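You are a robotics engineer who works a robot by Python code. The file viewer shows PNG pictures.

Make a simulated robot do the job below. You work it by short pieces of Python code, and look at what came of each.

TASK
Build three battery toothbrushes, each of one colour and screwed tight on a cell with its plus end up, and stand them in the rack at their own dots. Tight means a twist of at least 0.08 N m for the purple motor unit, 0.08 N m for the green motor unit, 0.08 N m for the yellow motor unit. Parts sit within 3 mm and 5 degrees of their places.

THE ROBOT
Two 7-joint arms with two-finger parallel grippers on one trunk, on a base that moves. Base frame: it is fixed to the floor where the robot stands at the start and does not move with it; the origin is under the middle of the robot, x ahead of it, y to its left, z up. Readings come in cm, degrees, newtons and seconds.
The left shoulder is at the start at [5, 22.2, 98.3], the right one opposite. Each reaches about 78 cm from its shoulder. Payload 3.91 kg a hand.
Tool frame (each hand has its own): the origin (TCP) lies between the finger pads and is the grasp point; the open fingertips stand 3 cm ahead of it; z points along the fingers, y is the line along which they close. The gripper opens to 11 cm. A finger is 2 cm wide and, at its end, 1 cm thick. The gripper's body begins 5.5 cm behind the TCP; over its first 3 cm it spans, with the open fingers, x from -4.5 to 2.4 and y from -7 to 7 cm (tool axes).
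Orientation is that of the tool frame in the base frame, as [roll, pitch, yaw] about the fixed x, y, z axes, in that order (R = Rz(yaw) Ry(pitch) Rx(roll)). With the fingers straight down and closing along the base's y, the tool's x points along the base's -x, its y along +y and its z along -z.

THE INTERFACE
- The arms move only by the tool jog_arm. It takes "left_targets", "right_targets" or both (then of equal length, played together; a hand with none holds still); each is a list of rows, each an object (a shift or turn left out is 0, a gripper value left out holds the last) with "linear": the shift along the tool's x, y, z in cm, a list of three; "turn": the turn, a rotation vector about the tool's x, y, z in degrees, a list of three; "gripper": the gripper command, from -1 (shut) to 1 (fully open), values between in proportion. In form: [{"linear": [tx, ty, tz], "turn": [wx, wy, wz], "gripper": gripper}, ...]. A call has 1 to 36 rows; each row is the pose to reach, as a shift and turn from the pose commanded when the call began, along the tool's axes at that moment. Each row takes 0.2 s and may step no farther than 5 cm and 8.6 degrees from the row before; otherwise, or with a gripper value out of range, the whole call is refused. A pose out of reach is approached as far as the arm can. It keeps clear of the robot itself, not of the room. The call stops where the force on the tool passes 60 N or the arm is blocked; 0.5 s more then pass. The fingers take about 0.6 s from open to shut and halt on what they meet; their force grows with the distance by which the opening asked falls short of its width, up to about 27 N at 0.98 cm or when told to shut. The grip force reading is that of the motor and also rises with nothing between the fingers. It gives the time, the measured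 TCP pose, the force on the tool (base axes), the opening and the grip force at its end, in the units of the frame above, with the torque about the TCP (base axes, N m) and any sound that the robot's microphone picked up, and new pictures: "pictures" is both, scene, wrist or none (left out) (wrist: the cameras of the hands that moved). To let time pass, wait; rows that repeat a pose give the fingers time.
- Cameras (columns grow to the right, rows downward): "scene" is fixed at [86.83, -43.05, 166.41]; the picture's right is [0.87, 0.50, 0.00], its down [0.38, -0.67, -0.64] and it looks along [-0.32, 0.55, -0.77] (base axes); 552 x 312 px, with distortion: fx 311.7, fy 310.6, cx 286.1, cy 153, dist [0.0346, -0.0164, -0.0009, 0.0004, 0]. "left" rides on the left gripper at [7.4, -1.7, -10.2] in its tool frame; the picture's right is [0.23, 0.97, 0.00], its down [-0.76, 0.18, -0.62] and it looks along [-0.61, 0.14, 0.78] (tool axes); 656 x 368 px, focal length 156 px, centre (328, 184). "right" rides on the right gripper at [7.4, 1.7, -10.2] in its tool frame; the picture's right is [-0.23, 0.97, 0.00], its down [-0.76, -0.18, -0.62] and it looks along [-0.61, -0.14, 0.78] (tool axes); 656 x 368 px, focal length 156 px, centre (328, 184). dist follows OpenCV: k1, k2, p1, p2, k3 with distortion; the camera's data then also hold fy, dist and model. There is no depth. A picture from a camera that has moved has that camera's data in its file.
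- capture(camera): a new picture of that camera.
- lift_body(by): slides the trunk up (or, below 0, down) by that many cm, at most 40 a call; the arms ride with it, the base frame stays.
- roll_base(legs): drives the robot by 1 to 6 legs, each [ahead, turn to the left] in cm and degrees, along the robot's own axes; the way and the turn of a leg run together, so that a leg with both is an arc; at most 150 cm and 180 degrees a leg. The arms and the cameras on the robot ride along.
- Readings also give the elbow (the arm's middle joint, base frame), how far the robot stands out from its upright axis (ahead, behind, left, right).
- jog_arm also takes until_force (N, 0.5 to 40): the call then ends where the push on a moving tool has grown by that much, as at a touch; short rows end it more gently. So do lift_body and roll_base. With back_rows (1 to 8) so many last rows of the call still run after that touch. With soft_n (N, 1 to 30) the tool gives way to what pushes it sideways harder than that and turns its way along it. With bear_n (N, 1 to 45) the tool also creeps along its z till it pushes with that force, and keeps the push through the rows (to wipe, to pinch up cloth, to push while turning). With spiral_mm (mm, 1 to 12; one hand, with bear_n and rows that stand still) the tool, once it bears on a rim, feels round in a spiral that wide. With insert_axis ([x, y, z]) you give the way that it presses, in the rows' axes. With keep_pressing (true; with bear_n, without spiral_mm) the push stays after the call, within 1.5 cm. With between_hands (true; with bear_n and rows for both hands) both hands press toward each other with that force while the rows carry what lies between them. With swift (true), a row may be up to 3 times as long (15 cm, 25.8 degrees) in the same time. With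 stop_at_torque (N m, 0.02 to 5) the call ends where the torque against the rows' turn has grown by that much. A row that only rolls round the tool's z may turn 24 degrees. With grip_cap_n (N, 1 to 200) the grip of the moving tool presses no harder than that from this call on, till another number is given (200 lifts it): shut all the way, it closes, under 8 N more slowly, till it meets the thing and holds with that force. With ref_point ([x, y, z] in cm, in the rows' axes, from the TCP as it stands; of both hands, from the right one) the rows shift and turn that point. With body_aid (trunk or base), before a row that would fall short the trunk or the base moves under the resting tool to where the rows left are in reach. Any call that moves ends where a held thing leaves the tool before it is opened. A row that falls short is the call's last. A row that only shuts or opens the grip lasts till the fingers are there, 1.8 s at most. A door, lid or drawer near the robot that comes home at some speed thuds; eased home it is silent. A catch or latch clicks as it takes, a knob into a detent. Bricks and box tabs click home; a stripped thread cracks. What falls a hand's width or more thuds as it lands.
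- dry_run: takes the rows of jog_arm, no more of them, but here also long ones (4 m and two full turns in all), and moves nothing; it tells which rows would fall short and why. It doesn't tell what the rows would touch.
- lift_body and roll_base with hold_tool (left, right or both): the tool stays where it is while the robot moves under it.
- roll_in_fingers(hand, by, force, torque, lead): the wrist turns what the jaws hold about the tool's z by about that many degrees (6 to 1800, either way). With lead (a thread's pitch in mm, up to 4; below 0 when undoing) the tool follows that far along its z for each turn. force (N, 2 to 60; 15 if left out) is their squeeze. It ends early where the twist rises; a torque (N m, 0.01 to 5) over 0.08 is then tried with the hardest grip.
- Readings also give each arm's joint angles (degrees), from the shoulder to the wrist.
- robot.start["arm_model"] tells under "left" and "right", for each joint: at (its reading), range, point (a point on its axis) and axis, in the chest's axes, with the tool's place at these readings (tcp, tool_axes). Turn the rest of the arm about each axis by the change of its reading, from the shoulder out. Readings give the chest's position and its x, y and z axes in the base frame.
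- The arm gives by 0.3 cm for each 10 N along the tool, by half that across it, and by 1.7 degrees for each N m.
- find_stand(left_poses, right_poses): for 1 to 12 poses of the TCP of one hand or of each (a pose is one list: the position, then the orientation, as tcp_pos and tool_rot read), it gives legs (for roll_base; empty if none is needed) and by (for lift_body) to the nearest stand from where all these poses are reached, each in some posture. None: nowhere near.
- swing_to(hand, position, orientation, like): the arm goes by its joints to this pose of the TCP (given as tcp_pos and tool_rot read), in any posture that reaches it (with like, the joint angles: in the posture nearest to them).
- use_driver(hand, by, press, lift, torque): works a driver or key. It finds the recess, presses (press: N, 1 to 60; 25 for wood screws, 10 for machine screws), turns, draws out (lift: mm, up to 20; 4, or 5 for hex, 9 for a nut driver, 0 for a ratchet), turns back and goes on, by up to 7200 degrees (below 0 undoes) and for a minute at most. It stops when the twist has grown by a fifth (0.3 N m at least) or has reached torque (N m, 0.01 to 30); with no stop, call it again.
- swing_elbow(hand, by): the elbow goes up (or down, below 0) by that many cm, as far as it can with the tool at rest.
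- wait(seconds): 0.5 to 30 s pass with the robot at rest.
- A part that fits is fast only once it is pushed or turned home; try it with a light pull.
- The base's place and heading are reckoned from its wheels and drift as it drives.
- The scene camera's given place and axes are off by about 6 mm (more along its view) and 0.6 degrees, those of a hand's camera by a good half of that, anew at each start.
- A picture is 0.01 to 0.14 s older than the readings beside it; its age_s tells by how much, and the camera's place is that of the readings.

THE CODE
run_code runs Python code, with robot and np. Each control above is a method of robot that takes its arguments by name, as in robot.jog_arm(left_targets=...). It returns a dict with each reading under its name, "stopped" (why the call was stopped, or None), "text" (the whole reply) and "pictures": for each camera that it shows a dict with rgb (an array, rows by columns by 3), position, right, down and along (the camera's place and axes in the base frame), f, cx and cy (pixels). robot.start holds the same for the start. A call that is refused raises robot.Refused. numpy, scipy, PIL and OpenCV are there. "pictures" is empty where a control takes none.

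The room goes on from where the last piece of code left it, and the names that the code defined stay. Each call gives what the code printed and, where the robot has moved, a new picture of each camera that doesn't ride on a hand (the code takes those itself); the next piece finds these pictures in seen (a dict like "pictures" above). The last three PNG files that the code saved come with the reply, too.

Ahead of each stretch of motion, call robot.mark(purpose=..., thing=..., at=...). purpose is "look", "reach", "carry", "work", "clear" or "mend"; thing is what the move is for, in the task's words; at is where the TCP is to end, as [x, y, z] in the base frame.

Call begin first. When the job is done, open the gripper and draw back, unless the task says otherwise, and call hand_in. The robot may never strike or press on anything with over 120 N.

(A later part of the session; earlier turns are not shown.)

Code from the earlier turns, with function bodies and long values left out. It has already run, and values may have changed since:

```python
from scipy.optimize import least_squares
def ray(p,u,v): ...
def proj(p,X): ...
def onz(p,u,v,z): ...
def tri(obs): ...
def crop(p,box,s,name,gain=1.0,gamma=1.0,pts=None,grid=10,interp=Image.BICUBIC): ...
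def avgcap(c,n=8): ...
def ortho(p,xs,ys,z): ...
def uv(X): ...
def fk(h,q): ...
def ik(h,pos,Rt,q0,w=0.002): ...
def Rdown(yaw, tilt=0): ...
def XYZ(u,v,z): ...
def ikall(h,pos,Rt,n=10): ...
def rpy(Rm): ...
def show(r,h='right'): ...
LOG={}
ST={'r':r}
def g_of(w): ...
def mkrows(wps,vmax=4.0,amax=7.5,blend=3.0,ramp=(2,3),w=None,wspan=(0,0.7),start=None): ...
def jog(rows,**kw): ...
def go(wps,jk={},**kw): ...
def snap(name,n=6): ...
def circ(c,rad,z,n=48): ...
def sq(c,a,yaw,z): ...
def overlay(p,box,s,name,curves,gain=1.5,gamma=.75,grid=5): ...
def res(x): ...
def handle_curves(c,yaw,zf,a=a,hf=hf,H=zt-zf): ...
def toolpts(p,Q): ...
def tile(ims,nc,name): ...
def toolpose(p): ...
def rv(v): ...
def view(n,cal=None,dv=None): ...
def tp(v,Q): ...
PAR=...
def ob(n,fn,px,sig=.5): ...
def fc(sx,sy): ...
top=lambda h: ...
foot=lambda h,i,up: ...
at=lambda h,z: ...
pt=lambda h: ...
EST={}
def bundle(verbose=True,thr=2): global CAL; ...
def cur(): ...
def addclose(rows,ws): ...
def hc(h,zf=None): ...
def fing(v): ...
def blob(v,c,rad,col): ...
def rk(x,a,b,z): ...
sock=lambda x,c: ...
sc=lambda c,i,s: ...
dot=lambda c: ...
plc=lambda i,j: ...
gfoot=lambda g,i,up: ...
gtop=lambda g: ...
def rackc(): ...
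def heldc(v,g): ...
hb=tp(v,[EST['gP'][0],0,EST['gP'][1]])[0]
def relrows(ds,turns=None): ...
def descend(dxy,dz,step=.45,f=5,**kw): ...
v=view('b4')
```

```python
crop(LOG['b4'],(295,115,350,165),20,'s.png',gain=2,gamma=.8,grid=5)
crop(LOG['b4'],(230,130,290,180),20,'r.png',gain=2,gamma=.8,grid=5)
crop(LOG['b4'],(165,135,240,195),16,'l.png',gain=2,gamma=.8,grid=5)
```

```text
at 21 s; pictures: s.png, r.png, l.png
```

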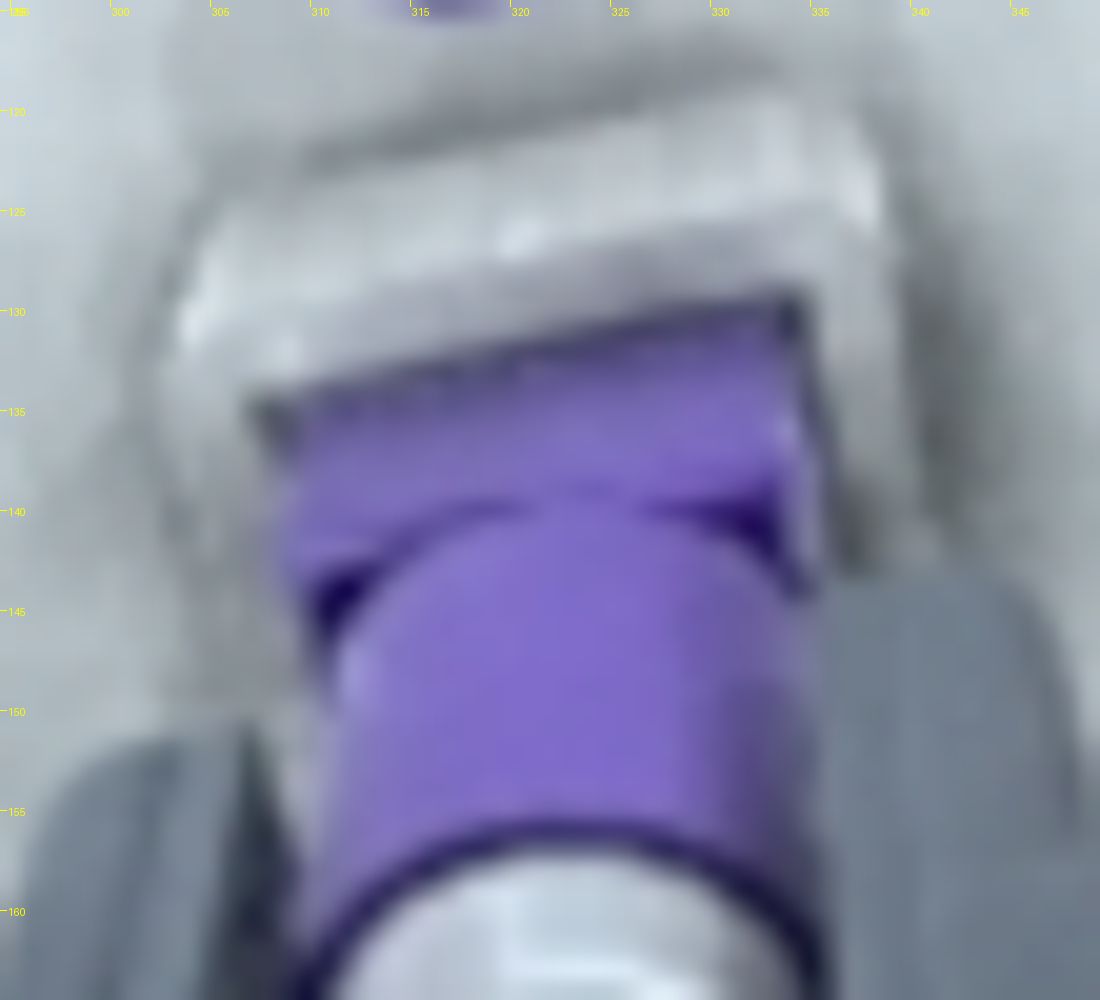

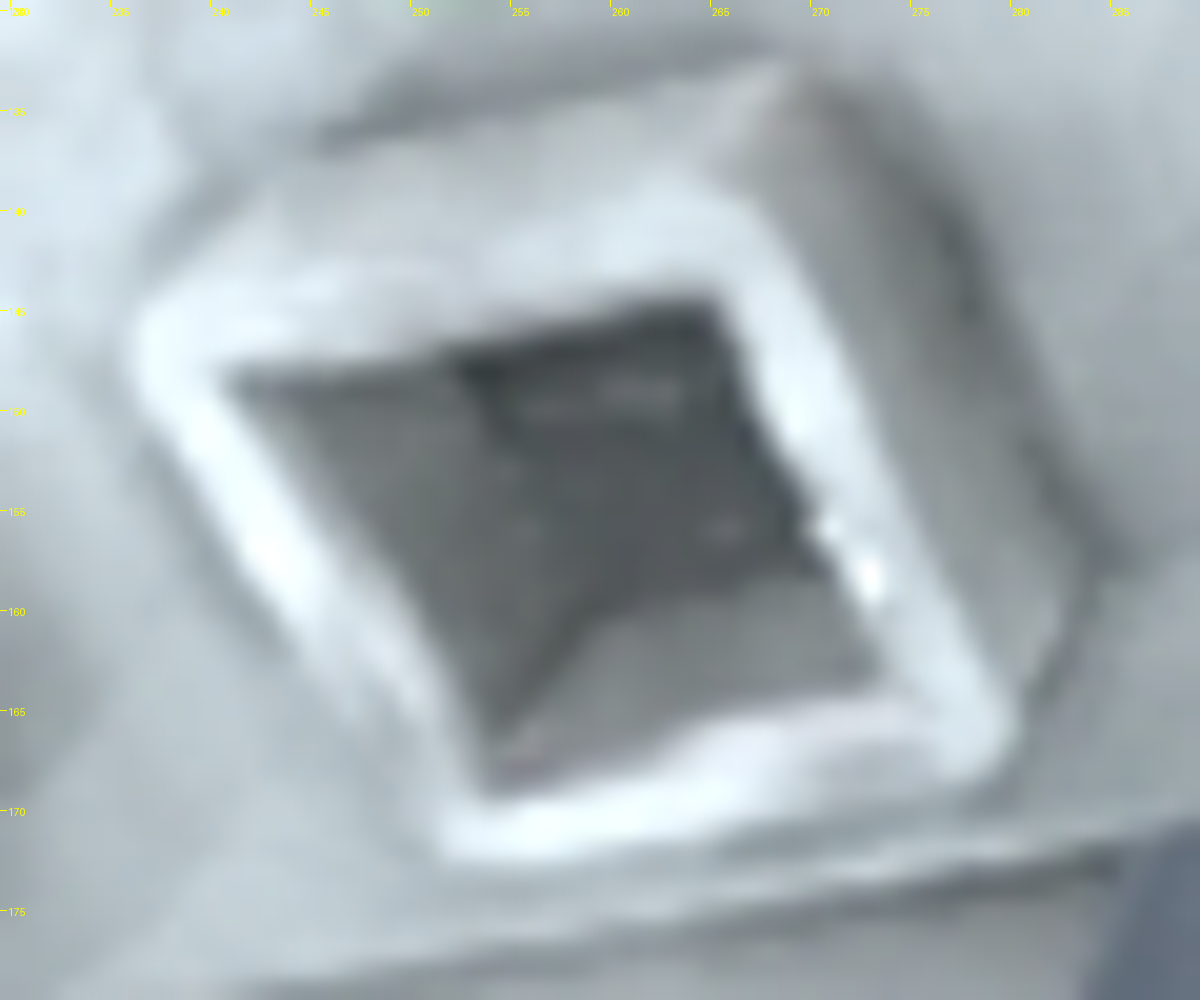

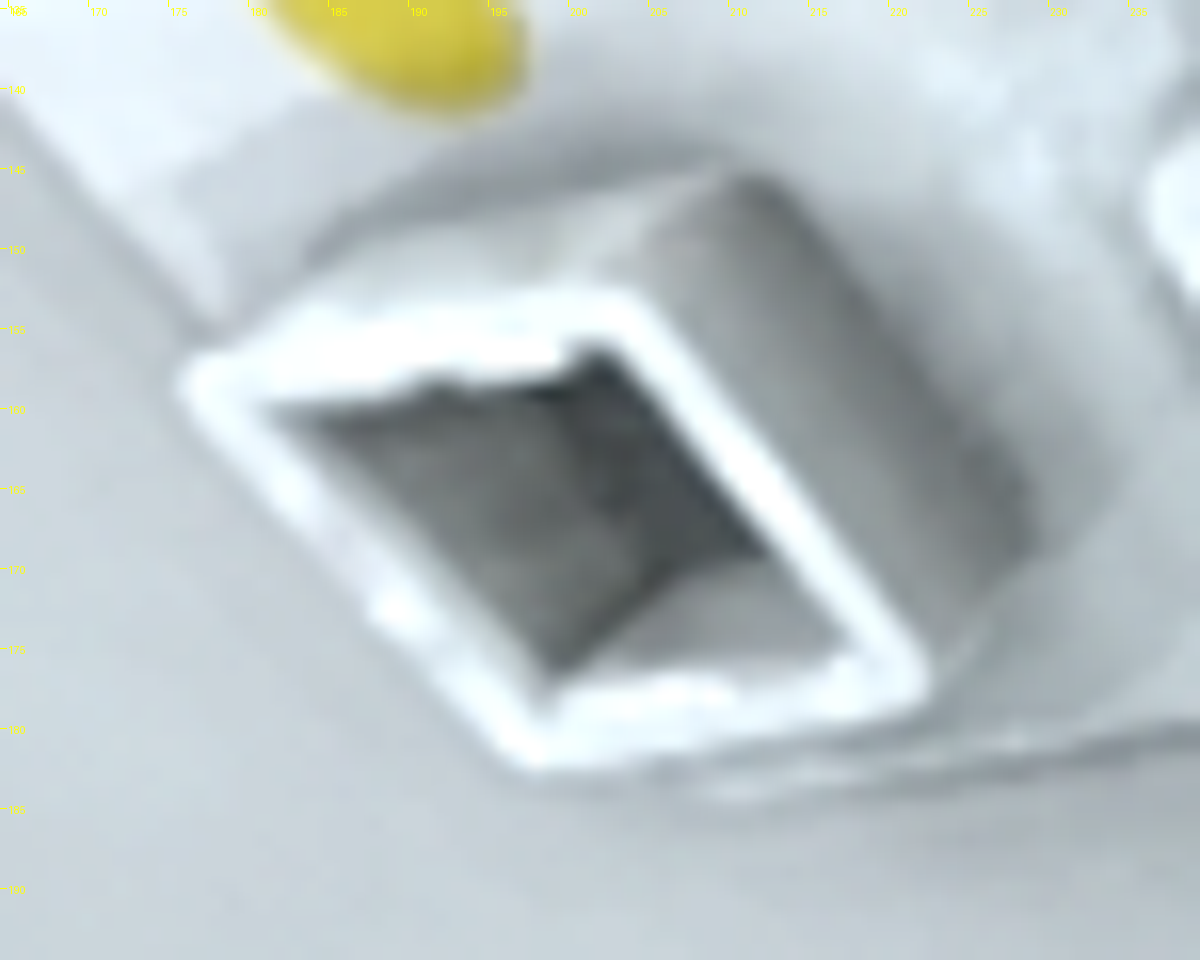

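```python
still=lambda n:[{'linear':[0,0,0]} for i in range(n)]
r=jog(still(3),bear_n=10,spiral_mm=3)
p=snap('b5');v=view('b5');overlay(v,(225,90,385,210),8,'s.png',rackc(),gain=1.3,gamma=1);print(v['t'],rpy(v['R']))
```

```text
t 23.8 stop stopped in row 3 (right hand): it sank and bears again, or is held from two sides; the commanded pose is now the measured one |pos [84.14, 5.89, 91.79] uv [ 80.662 -24.654  91.79 ] rot [-179.8, 0.2, -164.3] F [1.0, -0.5, 3.0] M [0.01, -0.05, 0.02] w 2.41 gf 27.1 q [103.5, 87.7, -122.1, 93.1, -90.8, 71.3, -148.8]
   > right joints allow a turn about the tool's z of: [320.0, -20.0]
   > the right tool went since the first touch: [0.05, -0.01, -1.46]
   > stopped in row 3 (right hand): it sank and bears again, or is held from two sides; the commanded pose is now the measured one
[84.055  5.954 91.749] [-179.777    0.179 -164.282]
at 24 s; pictures: scene, s.png
```

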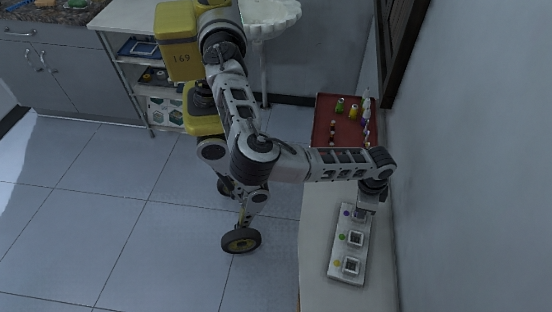

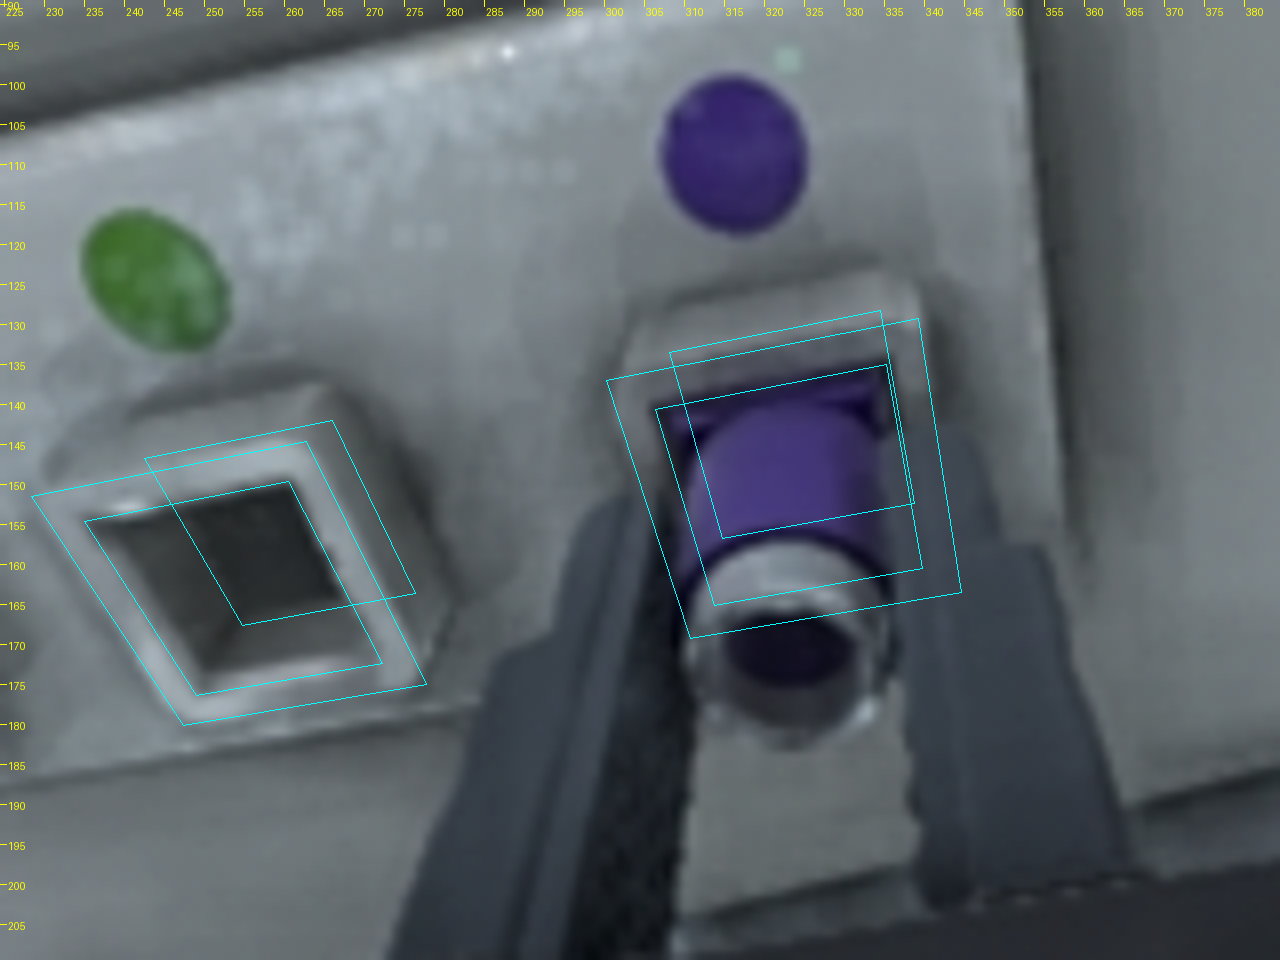

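```python
def dots(n,cs='YGP',rad=None):
    v=view(n)
    for c in cs:
        X=dot(c)(EST,v);q=proj(v,X)[0];rr=rad or int(0.95*156/((X-v['position'])@v['along'])*1.6+3)
        b=blob(v,q,rr,0);b=blob(v,b,rr,0);print(n,c,b.round(2),(b-q).round(2));ob(n,dot(c),b,.25)
dots('b4','GP');dots('b5','GP')
def release(wps,wopen,nopen=2,**kw):
    rows=[{'linear':[0,0,0],'gripper':g_of(wopen)} for i in range(nopen)]
    ST['w']=wopen
    return jog(rows+mkrows(wps,**kw))
p0,R0=cur()
robot.mark(purpose='clear',thing='purple handle',at=list(p0+[0,0,5]))
r=release([(p0+[0,0,5],R0)],4.0,ramp=(2,0))
p=snap('b6',3)
T=np.array([60.98,44.73,95.5])
robot.mark(purpose='reach',thing='green handle',at=list(T))
p0,R0=cur()
r=go([((p0+T)/2+[-2,-1,2],Rdown(18)),(T,Rdown(20))],blend=15,ramp=(1,3))
p=snap('c1');v=view('c1')
overlay(v,(240,90,440,220),7,'s.png',hc('hG')+hc('hY')+fing(v));print(v['t'])
overlay(view('b6'),(225,80,385,200),8,'r.png',rackc(),gain=1.3,gamma=1)
```

```text
b4 G [249.1  120.38] [-0.14  0.17]
b4 P [316.48 105.5 ] [-0.3   0.37]
b5 G [243.68 124.44] [-0.26 -0.73]
b5 P [316.21 108.67] [-0.03 -0.56]
t 25.5 stop None |pos [84.11, 5.79, 96.72] uv [ 80.598 -24.737  96.72 ] rot [-179.7, 0.3, -164.3] F [-1.6, -1.0, 0.1] M [-0.02, 0.01, 0.01] w 4.0 gf 0.0 q [107.4, 90.2, -115.9, 95.3, -91.2, 81.4, -149.0]
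   > right joints allow a turn about the tool's z of: [320.0, -20.0]
t 28.7 stop None |pos [61.06, 44.87, 95.57] uv [73.084 20.008 95.57 ] rot [-180.0, -0.2, -160.3] F [-0.5, -0.5, -0.1] M [-0.02, 0.0, 0.01] w 4.0 gf 0.0 q [96.6, 23.4, -109.5, 95.5, -85.2, 72.7, -87.8]
   > right joints allow a turn about the tool's z of: [260.0, -80.0]
[61.012 44.874 95.61 ]
at 29 s; pictures: scene, s.png, r.png
```

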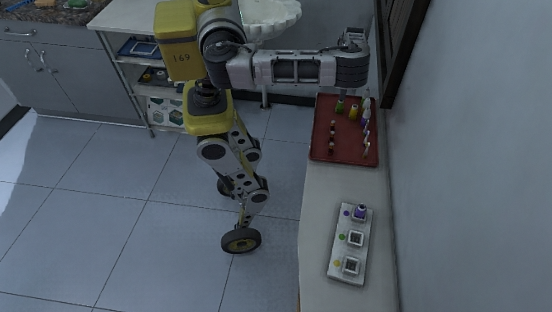

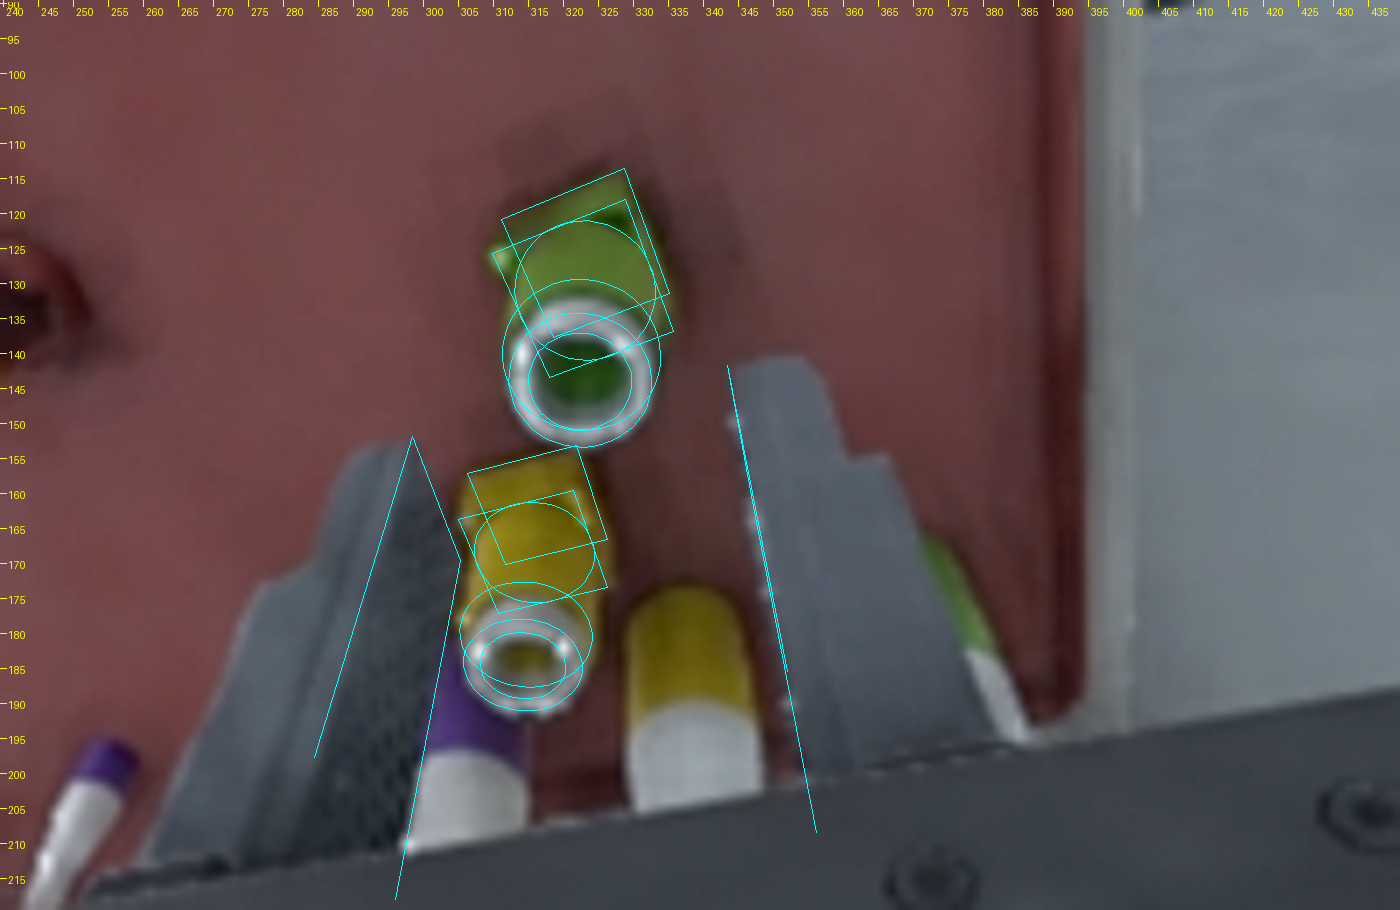

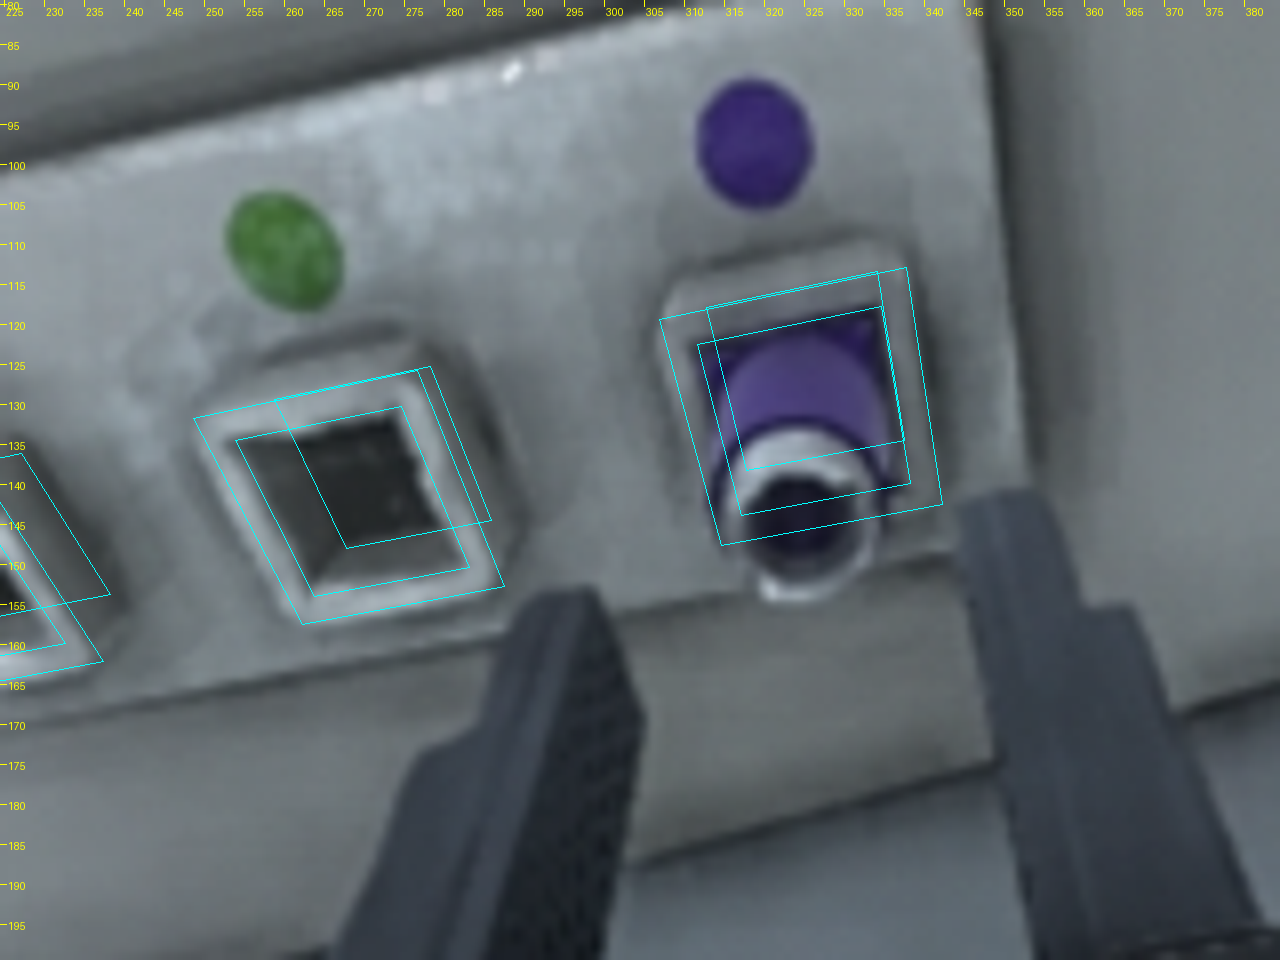

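```python
ob('c1',top('hG'),(322.6,143.9),.35);ob('c1',top('hY'),(314.8,184.8),.35)
T=np.array([61.02,44.75,90.35])
robot.mark(purpose='reach',thing='green handle',at=list(T))
r=jog(addclose(mkrows([(T,Rdown(20))],vmax=3),[2.6,0]))
p=snap('c2');v=view('c2');print(v['t'])
overlay(v,(280,120,380,220),12,'s.png',hc('hG')+fing(v))
crop(v,(0,0,656,368),2,'l.png',gain=1.4,gamma=0.8,grid=50)
```

```text
t 30.8 stop None |pos [60.9, 44.69, 90.33] uv [72.871 19.897 90.33 ] rot [179.9, 0.3, -159.8] F [-0.2, -0.7, 0.0] M [-0.05, 0.0, 0.01] w 2.39 gf 27.1 q [90.9, 22.0, -112.5, 93.3, -90.8, 67.7, -87.3]
   > right joints allow a turn about the tool's z of: [260.0, -80.0]
[60.911 44.694 90.295]
at 31 s; pictures: scene, s.png, l.png
```

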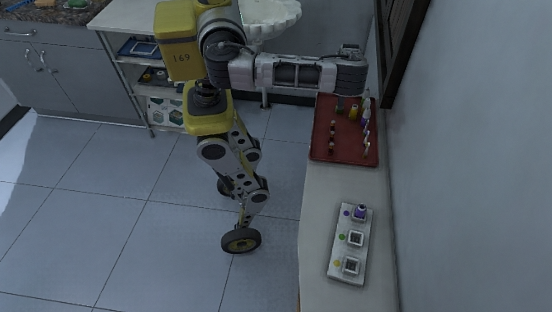

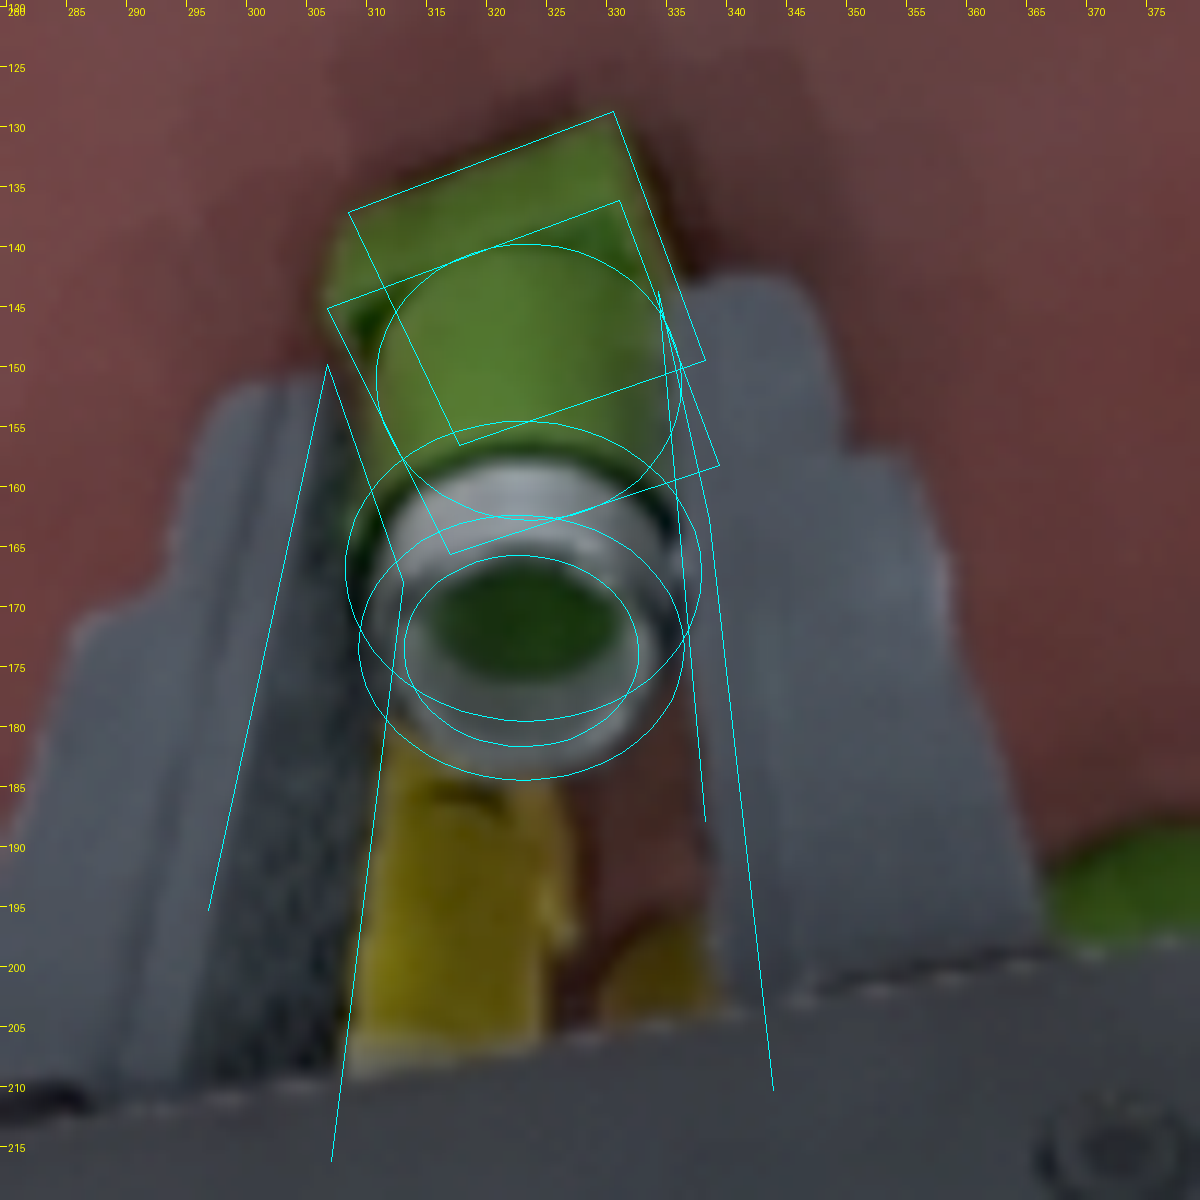

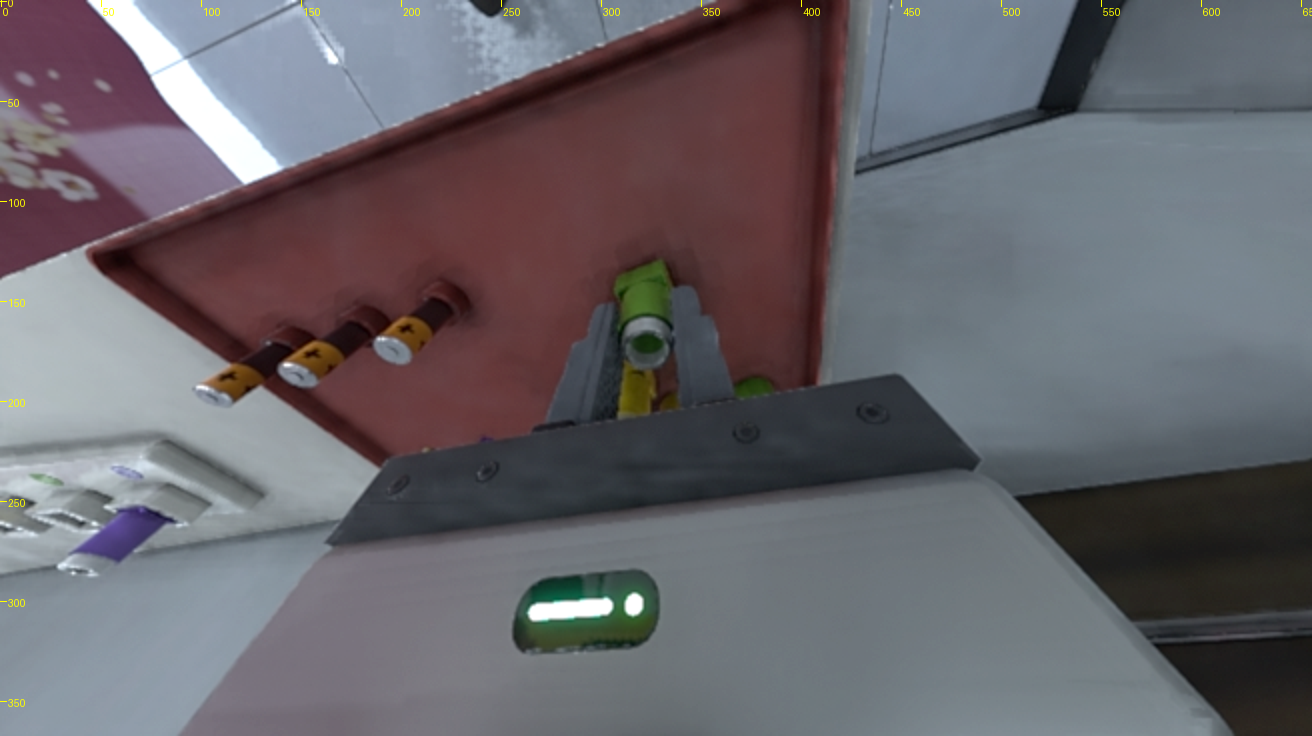

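```python
PAR['gG']=(np.array([-.15,5.95,7.6]),None)
for i,up,q in [(0,0,(308.3,137.3)),(1,0,(330.7,128.8)),(0,1,(306.5,145.3))]: ob('c2',gfoot('gG',i,up),q,.6)
ob('c2',gtop('gG'),(323,173.6),.4)
for n,h,q in [('c2','c1',(195.7,174.7)),('c2','c2',(149,187.5)),('c2','c3',(106.5,197.8))]: ob(n,at(h,'zc'),q,.6)
def place_T(c,g,yaw,z):
    return np.r_[sock(EST,c)[:2]+np.array([.07,0])-(Rdown(yaw)@[g,0,0])[:2],z]
T=place_T('G',-.15,6.2,94.3);p0,R0=cur()
robot.mark(purpose='carry',thing='green handle',at=list(T))
r=go([(p0+[0,0,9.5],R0),(T+[-2.5,0,5.5],Rdown(6.2)),(T+[0,0,2],Rdown(6.2)),(T,Rdown(6.2))],blend=3.5)
p=snap('d1');v=view('d1');print(v['t'],rpy(v['R']))
dots('d1')
bundle(verbose=['cal','rack','zs','zp','gG','v_d1','zf','zc','c1','c2','c3','hY'])
v=view('d1');hb=tp(v,[EST['gG'][0],0,EST['gG'][1]])[0];print('foot',hb,'socket',sock(EST,'G'))
overlay(v,(245,90,425,200),8,'s.png',rackc()+heldc(v,'gG'),gain=1.3,gamma=1)
crop(v,(295,110,350,165),18,'r.png',gain=1.6,gamma=.9,grid=5)
```

```text
t 35.1 stop None |pos [85.92, -1.5, 94.27] uv [ 79.676 -32.191  94.27 ] rot [-180.0, -0.1, -173.7] F [0.9, 0.4, -0.4] M [-0.01, 0.0, -0.03] w 2.39 gf 27.5 q [102.0, 95.1, -113.7, 86.1, -90.2, 78.4, -153.5]
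   > right joints allow a turn about the tool's z of: [320.0, -10.0]
[85.876 -1.492 94.285] [-179.989   -0.17  -173.655]
d1 Y [256.17 129.38] [ 0.07 -0.04]
d1 G [314.24 104.63] [ 0.28 -0.11]
d1 P [384.56  74.41] [ 0.22 -0.32]
cal [-0.61  0.37  0.44 -0.16 -0.    0.26] +- [0.06 0.03 0.1  0.15 0.1  0.08]
zf [84.39] +- [0.15]
hY [66.6  44.23 22.82] +- [0.1  0.06 2.2 ]
c1 [62.86 33.93] +- [0.08 0.04]
c2 [64.82 29.19] +- [0.09 0.06]
c3 [66.69 24.38] +- [0.1  0.08]
zc [89.21] +- [0.13]
zp [85.71] +- [0.13]
rack [85.93 -1.29 13.82] +- [0.07 0.04 0.11]
zs [87.5] +- [0.13]
gG [-0.07  5.99  7.96] +- [0.08 0.16 1.33]
v_d1 [ 0.   -0.02 -0.01  0.   -0.   -0.02] +- [0.04 0.04 0.05 0.08 0.08 0.07]
rms 0.63 [('a1', (144.0, 229.0), [-3.2, 0.3])]
foot [85.934 -1.508 88.286] socket [85.934 -1.293 87.5  ]
at 35 s; pictures: scene, s.png, r.png
```

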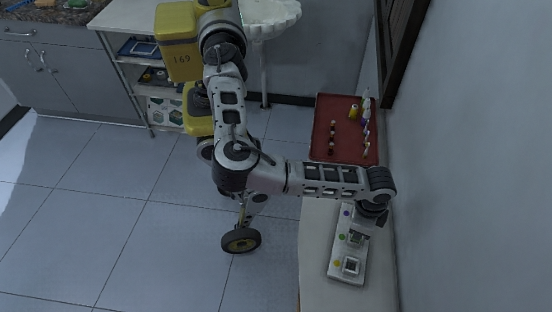

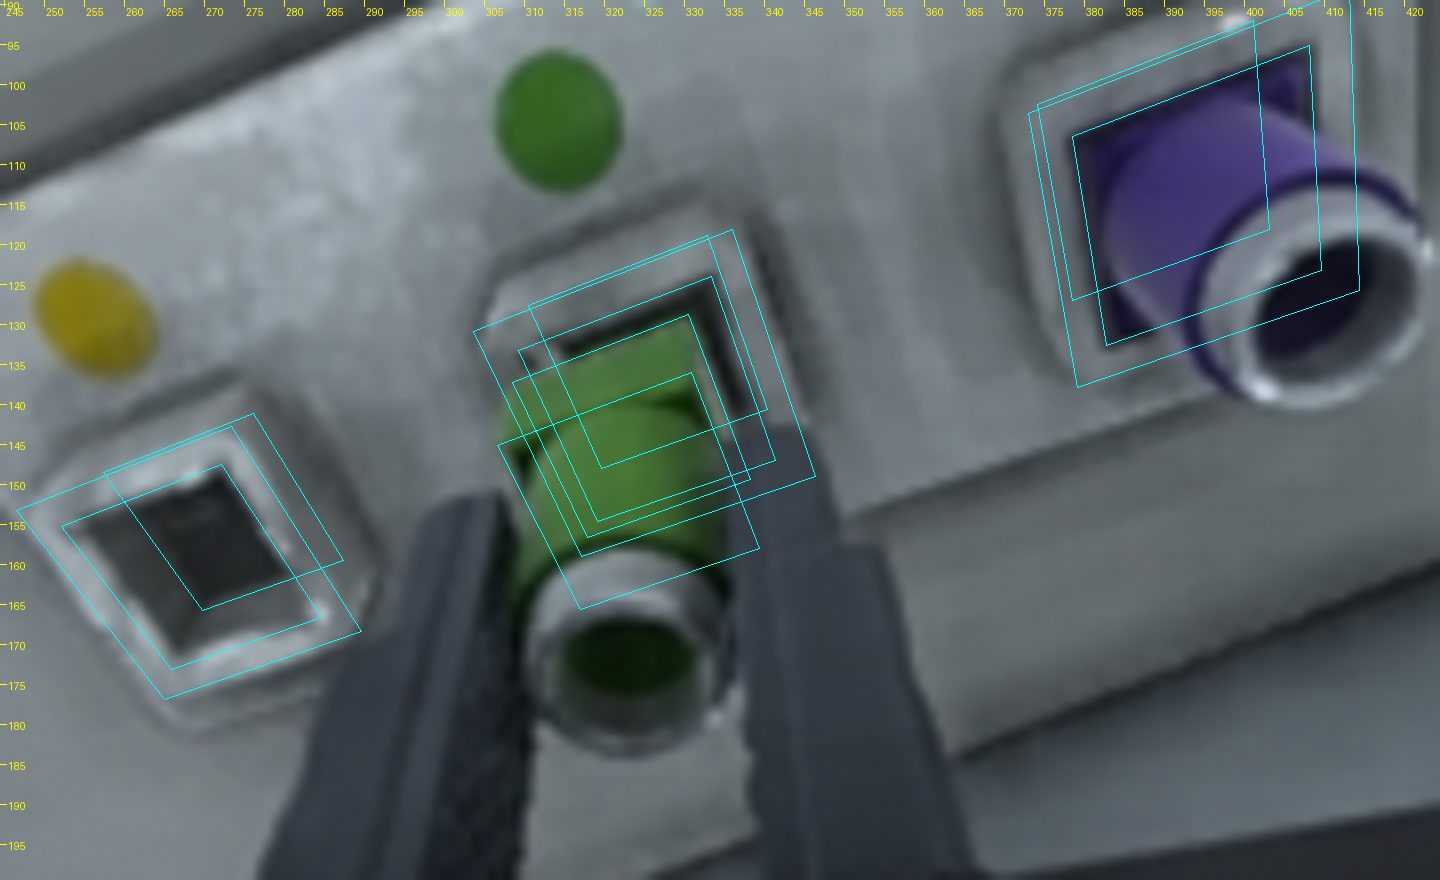

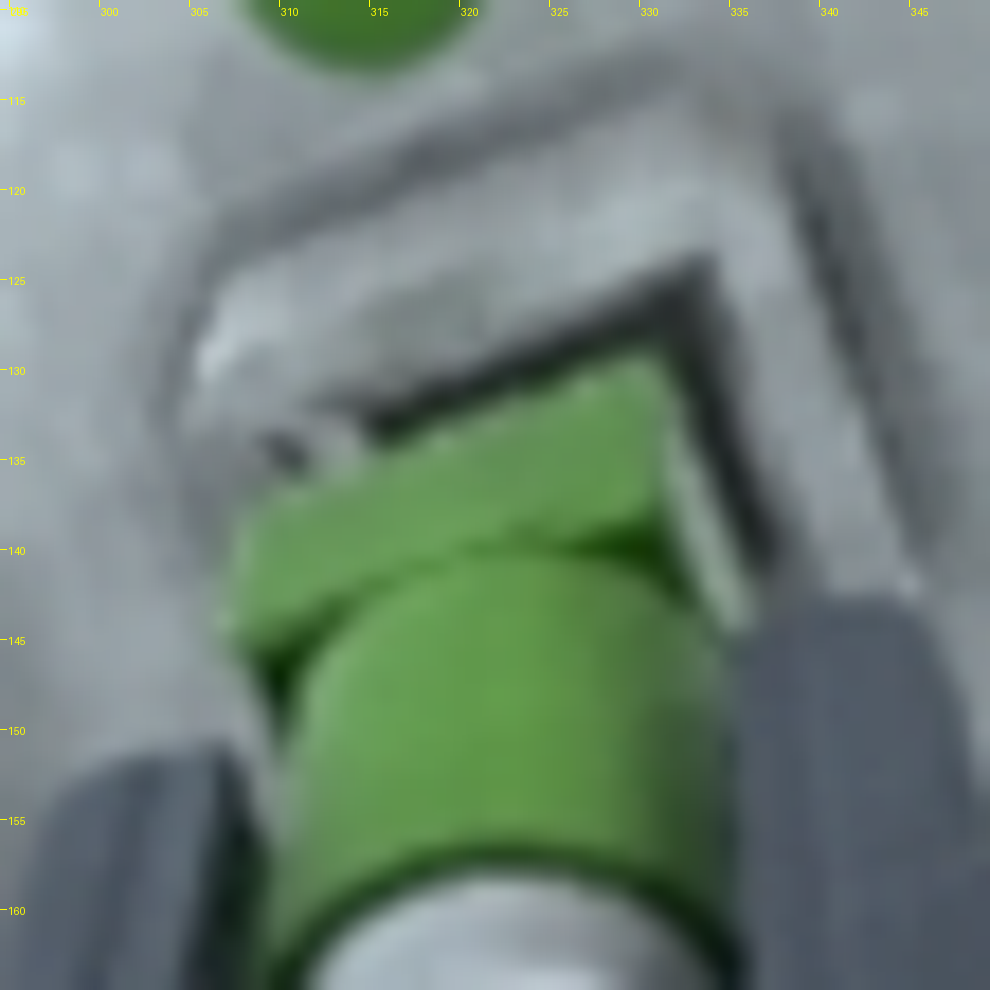

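```python
r=descend((.07,.21),3.0,f=7)
if r['right_tcp_pos'][2]>92.1: r=jog(still(3),bear_n=10,spiral_mm=3)
p=snap('d2');v=view('d2');overlay(v,(245,90,425,210),8,'s.png',rackc(),gain=1.3,gamma=1);print(v['t'],rpy(v['R']))
```

```text
t 36.5 stop stopped in row 5 (right hand): the force on the tool changed by as much as was asked; the commanded pose now lies on the row's line, as far along as the tool got |pos [86.01, -1.2, 93.2] uv [ 79.867 -31.944  93.2  ] rot [-179.9, -0.2, -173.7] F [-1.0, -1.6, 2.4] M [-0.06, 0.06, 0.03] w 2.39 gf 27.1 q [100.4, 93.7, -114.6, 85.2, -89.4, 76.1, -153.2]
   > right joints allow a turn about the tool's z of: [320.0, -20.0]
   > stopped in row 5 (right hand): the force on the tool changed by as much as was asked; the commanded pose now lies on the row's line, as far along as the tool got
t 43.1 stop stopped in row 3 (right hand): it sank and bears again, or is held from two sides; the commanded pose is now the measured one |pos [85.91, -1.37, 91.62] uv [ 79.713 -32.066  91.62 ] rot [179.5, 0.6, -174.3] F [-1.9, -0.6, 3.3] M [-0.04, 0.06, 0.03] w 2.39 gf 27.0 q [97.5, 93.9, -115.0, 85.2, -88.9, 71.7, -152.8]
   > right joints allow a turn about the tool's z of: [320.0, -20.0]
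   > the right tool went since the first touch: [-0.07, -0.19, -1.54]
   > stopped in row 3 (right hand): it sank and bears again, or is held from two sides; the commanded pose is now the measured one
[85.965 -1.345 91.636] [ 179.527    0.618 -174.35 ]
at 43 s; pictures: scene, s.png
```

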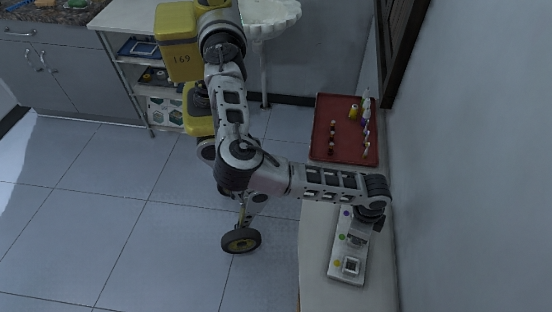

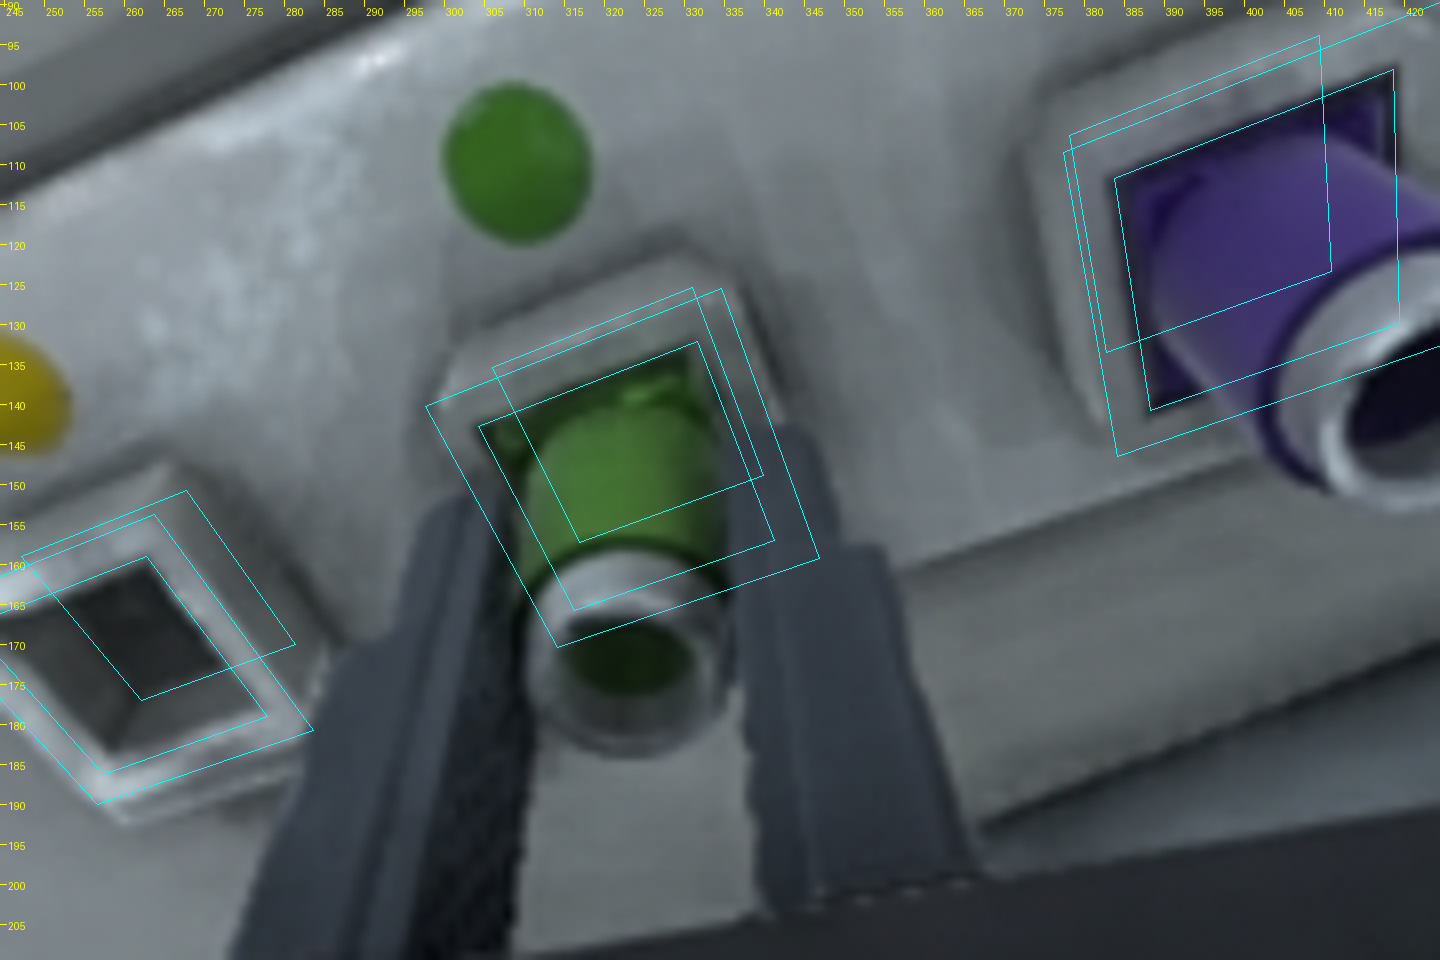

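```python
dots('d2','GP')
def frame_fit(obs):
    def f(x):
        e=[]
        for n,q in obs:
            o,d=ray(view(n),*q);o=uv(o);d=uv(d);t=(x[0]-o[0])/d[0];e.append(o[2]+t*d[2]-x[1])
        return e
    s=least_squares(f,[87,90]);return s.x,s.fun
print('frame',frame_fit([('a0',(292.3,187.3)),('a0',(385,193.5)),('a1',(490,226)),('a1',(655,204)),('c2',(508,248)),('c2',(655,229)),('a2',(520,244)),('a2',(655,210))]))
p0,R0=cur()
T=np.array([66.6,44.23,96.5])
robot.mark(purpose='clear',thing='green handle',at=list(p0+[0,0,5]))
r=release([(p0+[0,0,5],R0)],4.0,ramp=(2,0))
p=snap('d3',3)
robot.mark(purpose='reach',thing='yellow handle',at=list(T))
p0,R0=cur()
r=go([((p0+T)/2+[-3,-1,2.5],Rdown(8)),(T,Rdown(9))],blend=15,ramp=(1,3))
p=snap('e1');v=view('e1')
overlay(v,(240,90,440,220),7,'s.png',hc('hY')+fing(v));print(v['t'])
crop(v,(0,0,656,368),2,'l.png',gain=1.4,gamma=0.8,grid=50)
```

```text
d2 G [309.06 109.84] [-0.17  0.05]
d2 P [390.42  73.92] [-0.08 -0.19]
frame (array([86.325, 91.497]), array([ 0.585, -0.57 ,  0.113, -0.043,  0.058, -0.124,  0.08 , -0.1  ]))
t 44.8 stop None |pos [86.0, -1.43, 96.56] uv [ 79.775 -32.155  96.56 ] rot [179.5, 0.6, -174.3] F [-1.0, -0.1, -0.3] M [-0.01, 0.03, -0.02] w 3.98 gf 0.0 q [100.3, 96.2, -107.5, 87.3, -90.7, 81.8, -152.7]
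   > right joints allow a turn about the tool's z of: [320.0, -20.0]
t 48.2 stop None |pos [66.7, 44.16, 96.71] uv [78.095 17.324 96.71 ] rot [-180.0, 0.1, -171.2] F [-0.5, 0.1, -0.3] M [-0.03, 0.03, 0.02] w 3.98 gf 0.1 q [94.5, 28.3, -103.9, 89.3, -85.9, 78.4, -87.1]
   > right joints allow a turn about the tool's z of: [260.0, -80.0]
[66.699 44.247 96.677]
at 48 s; pictures: scene, s.png, l.png
```

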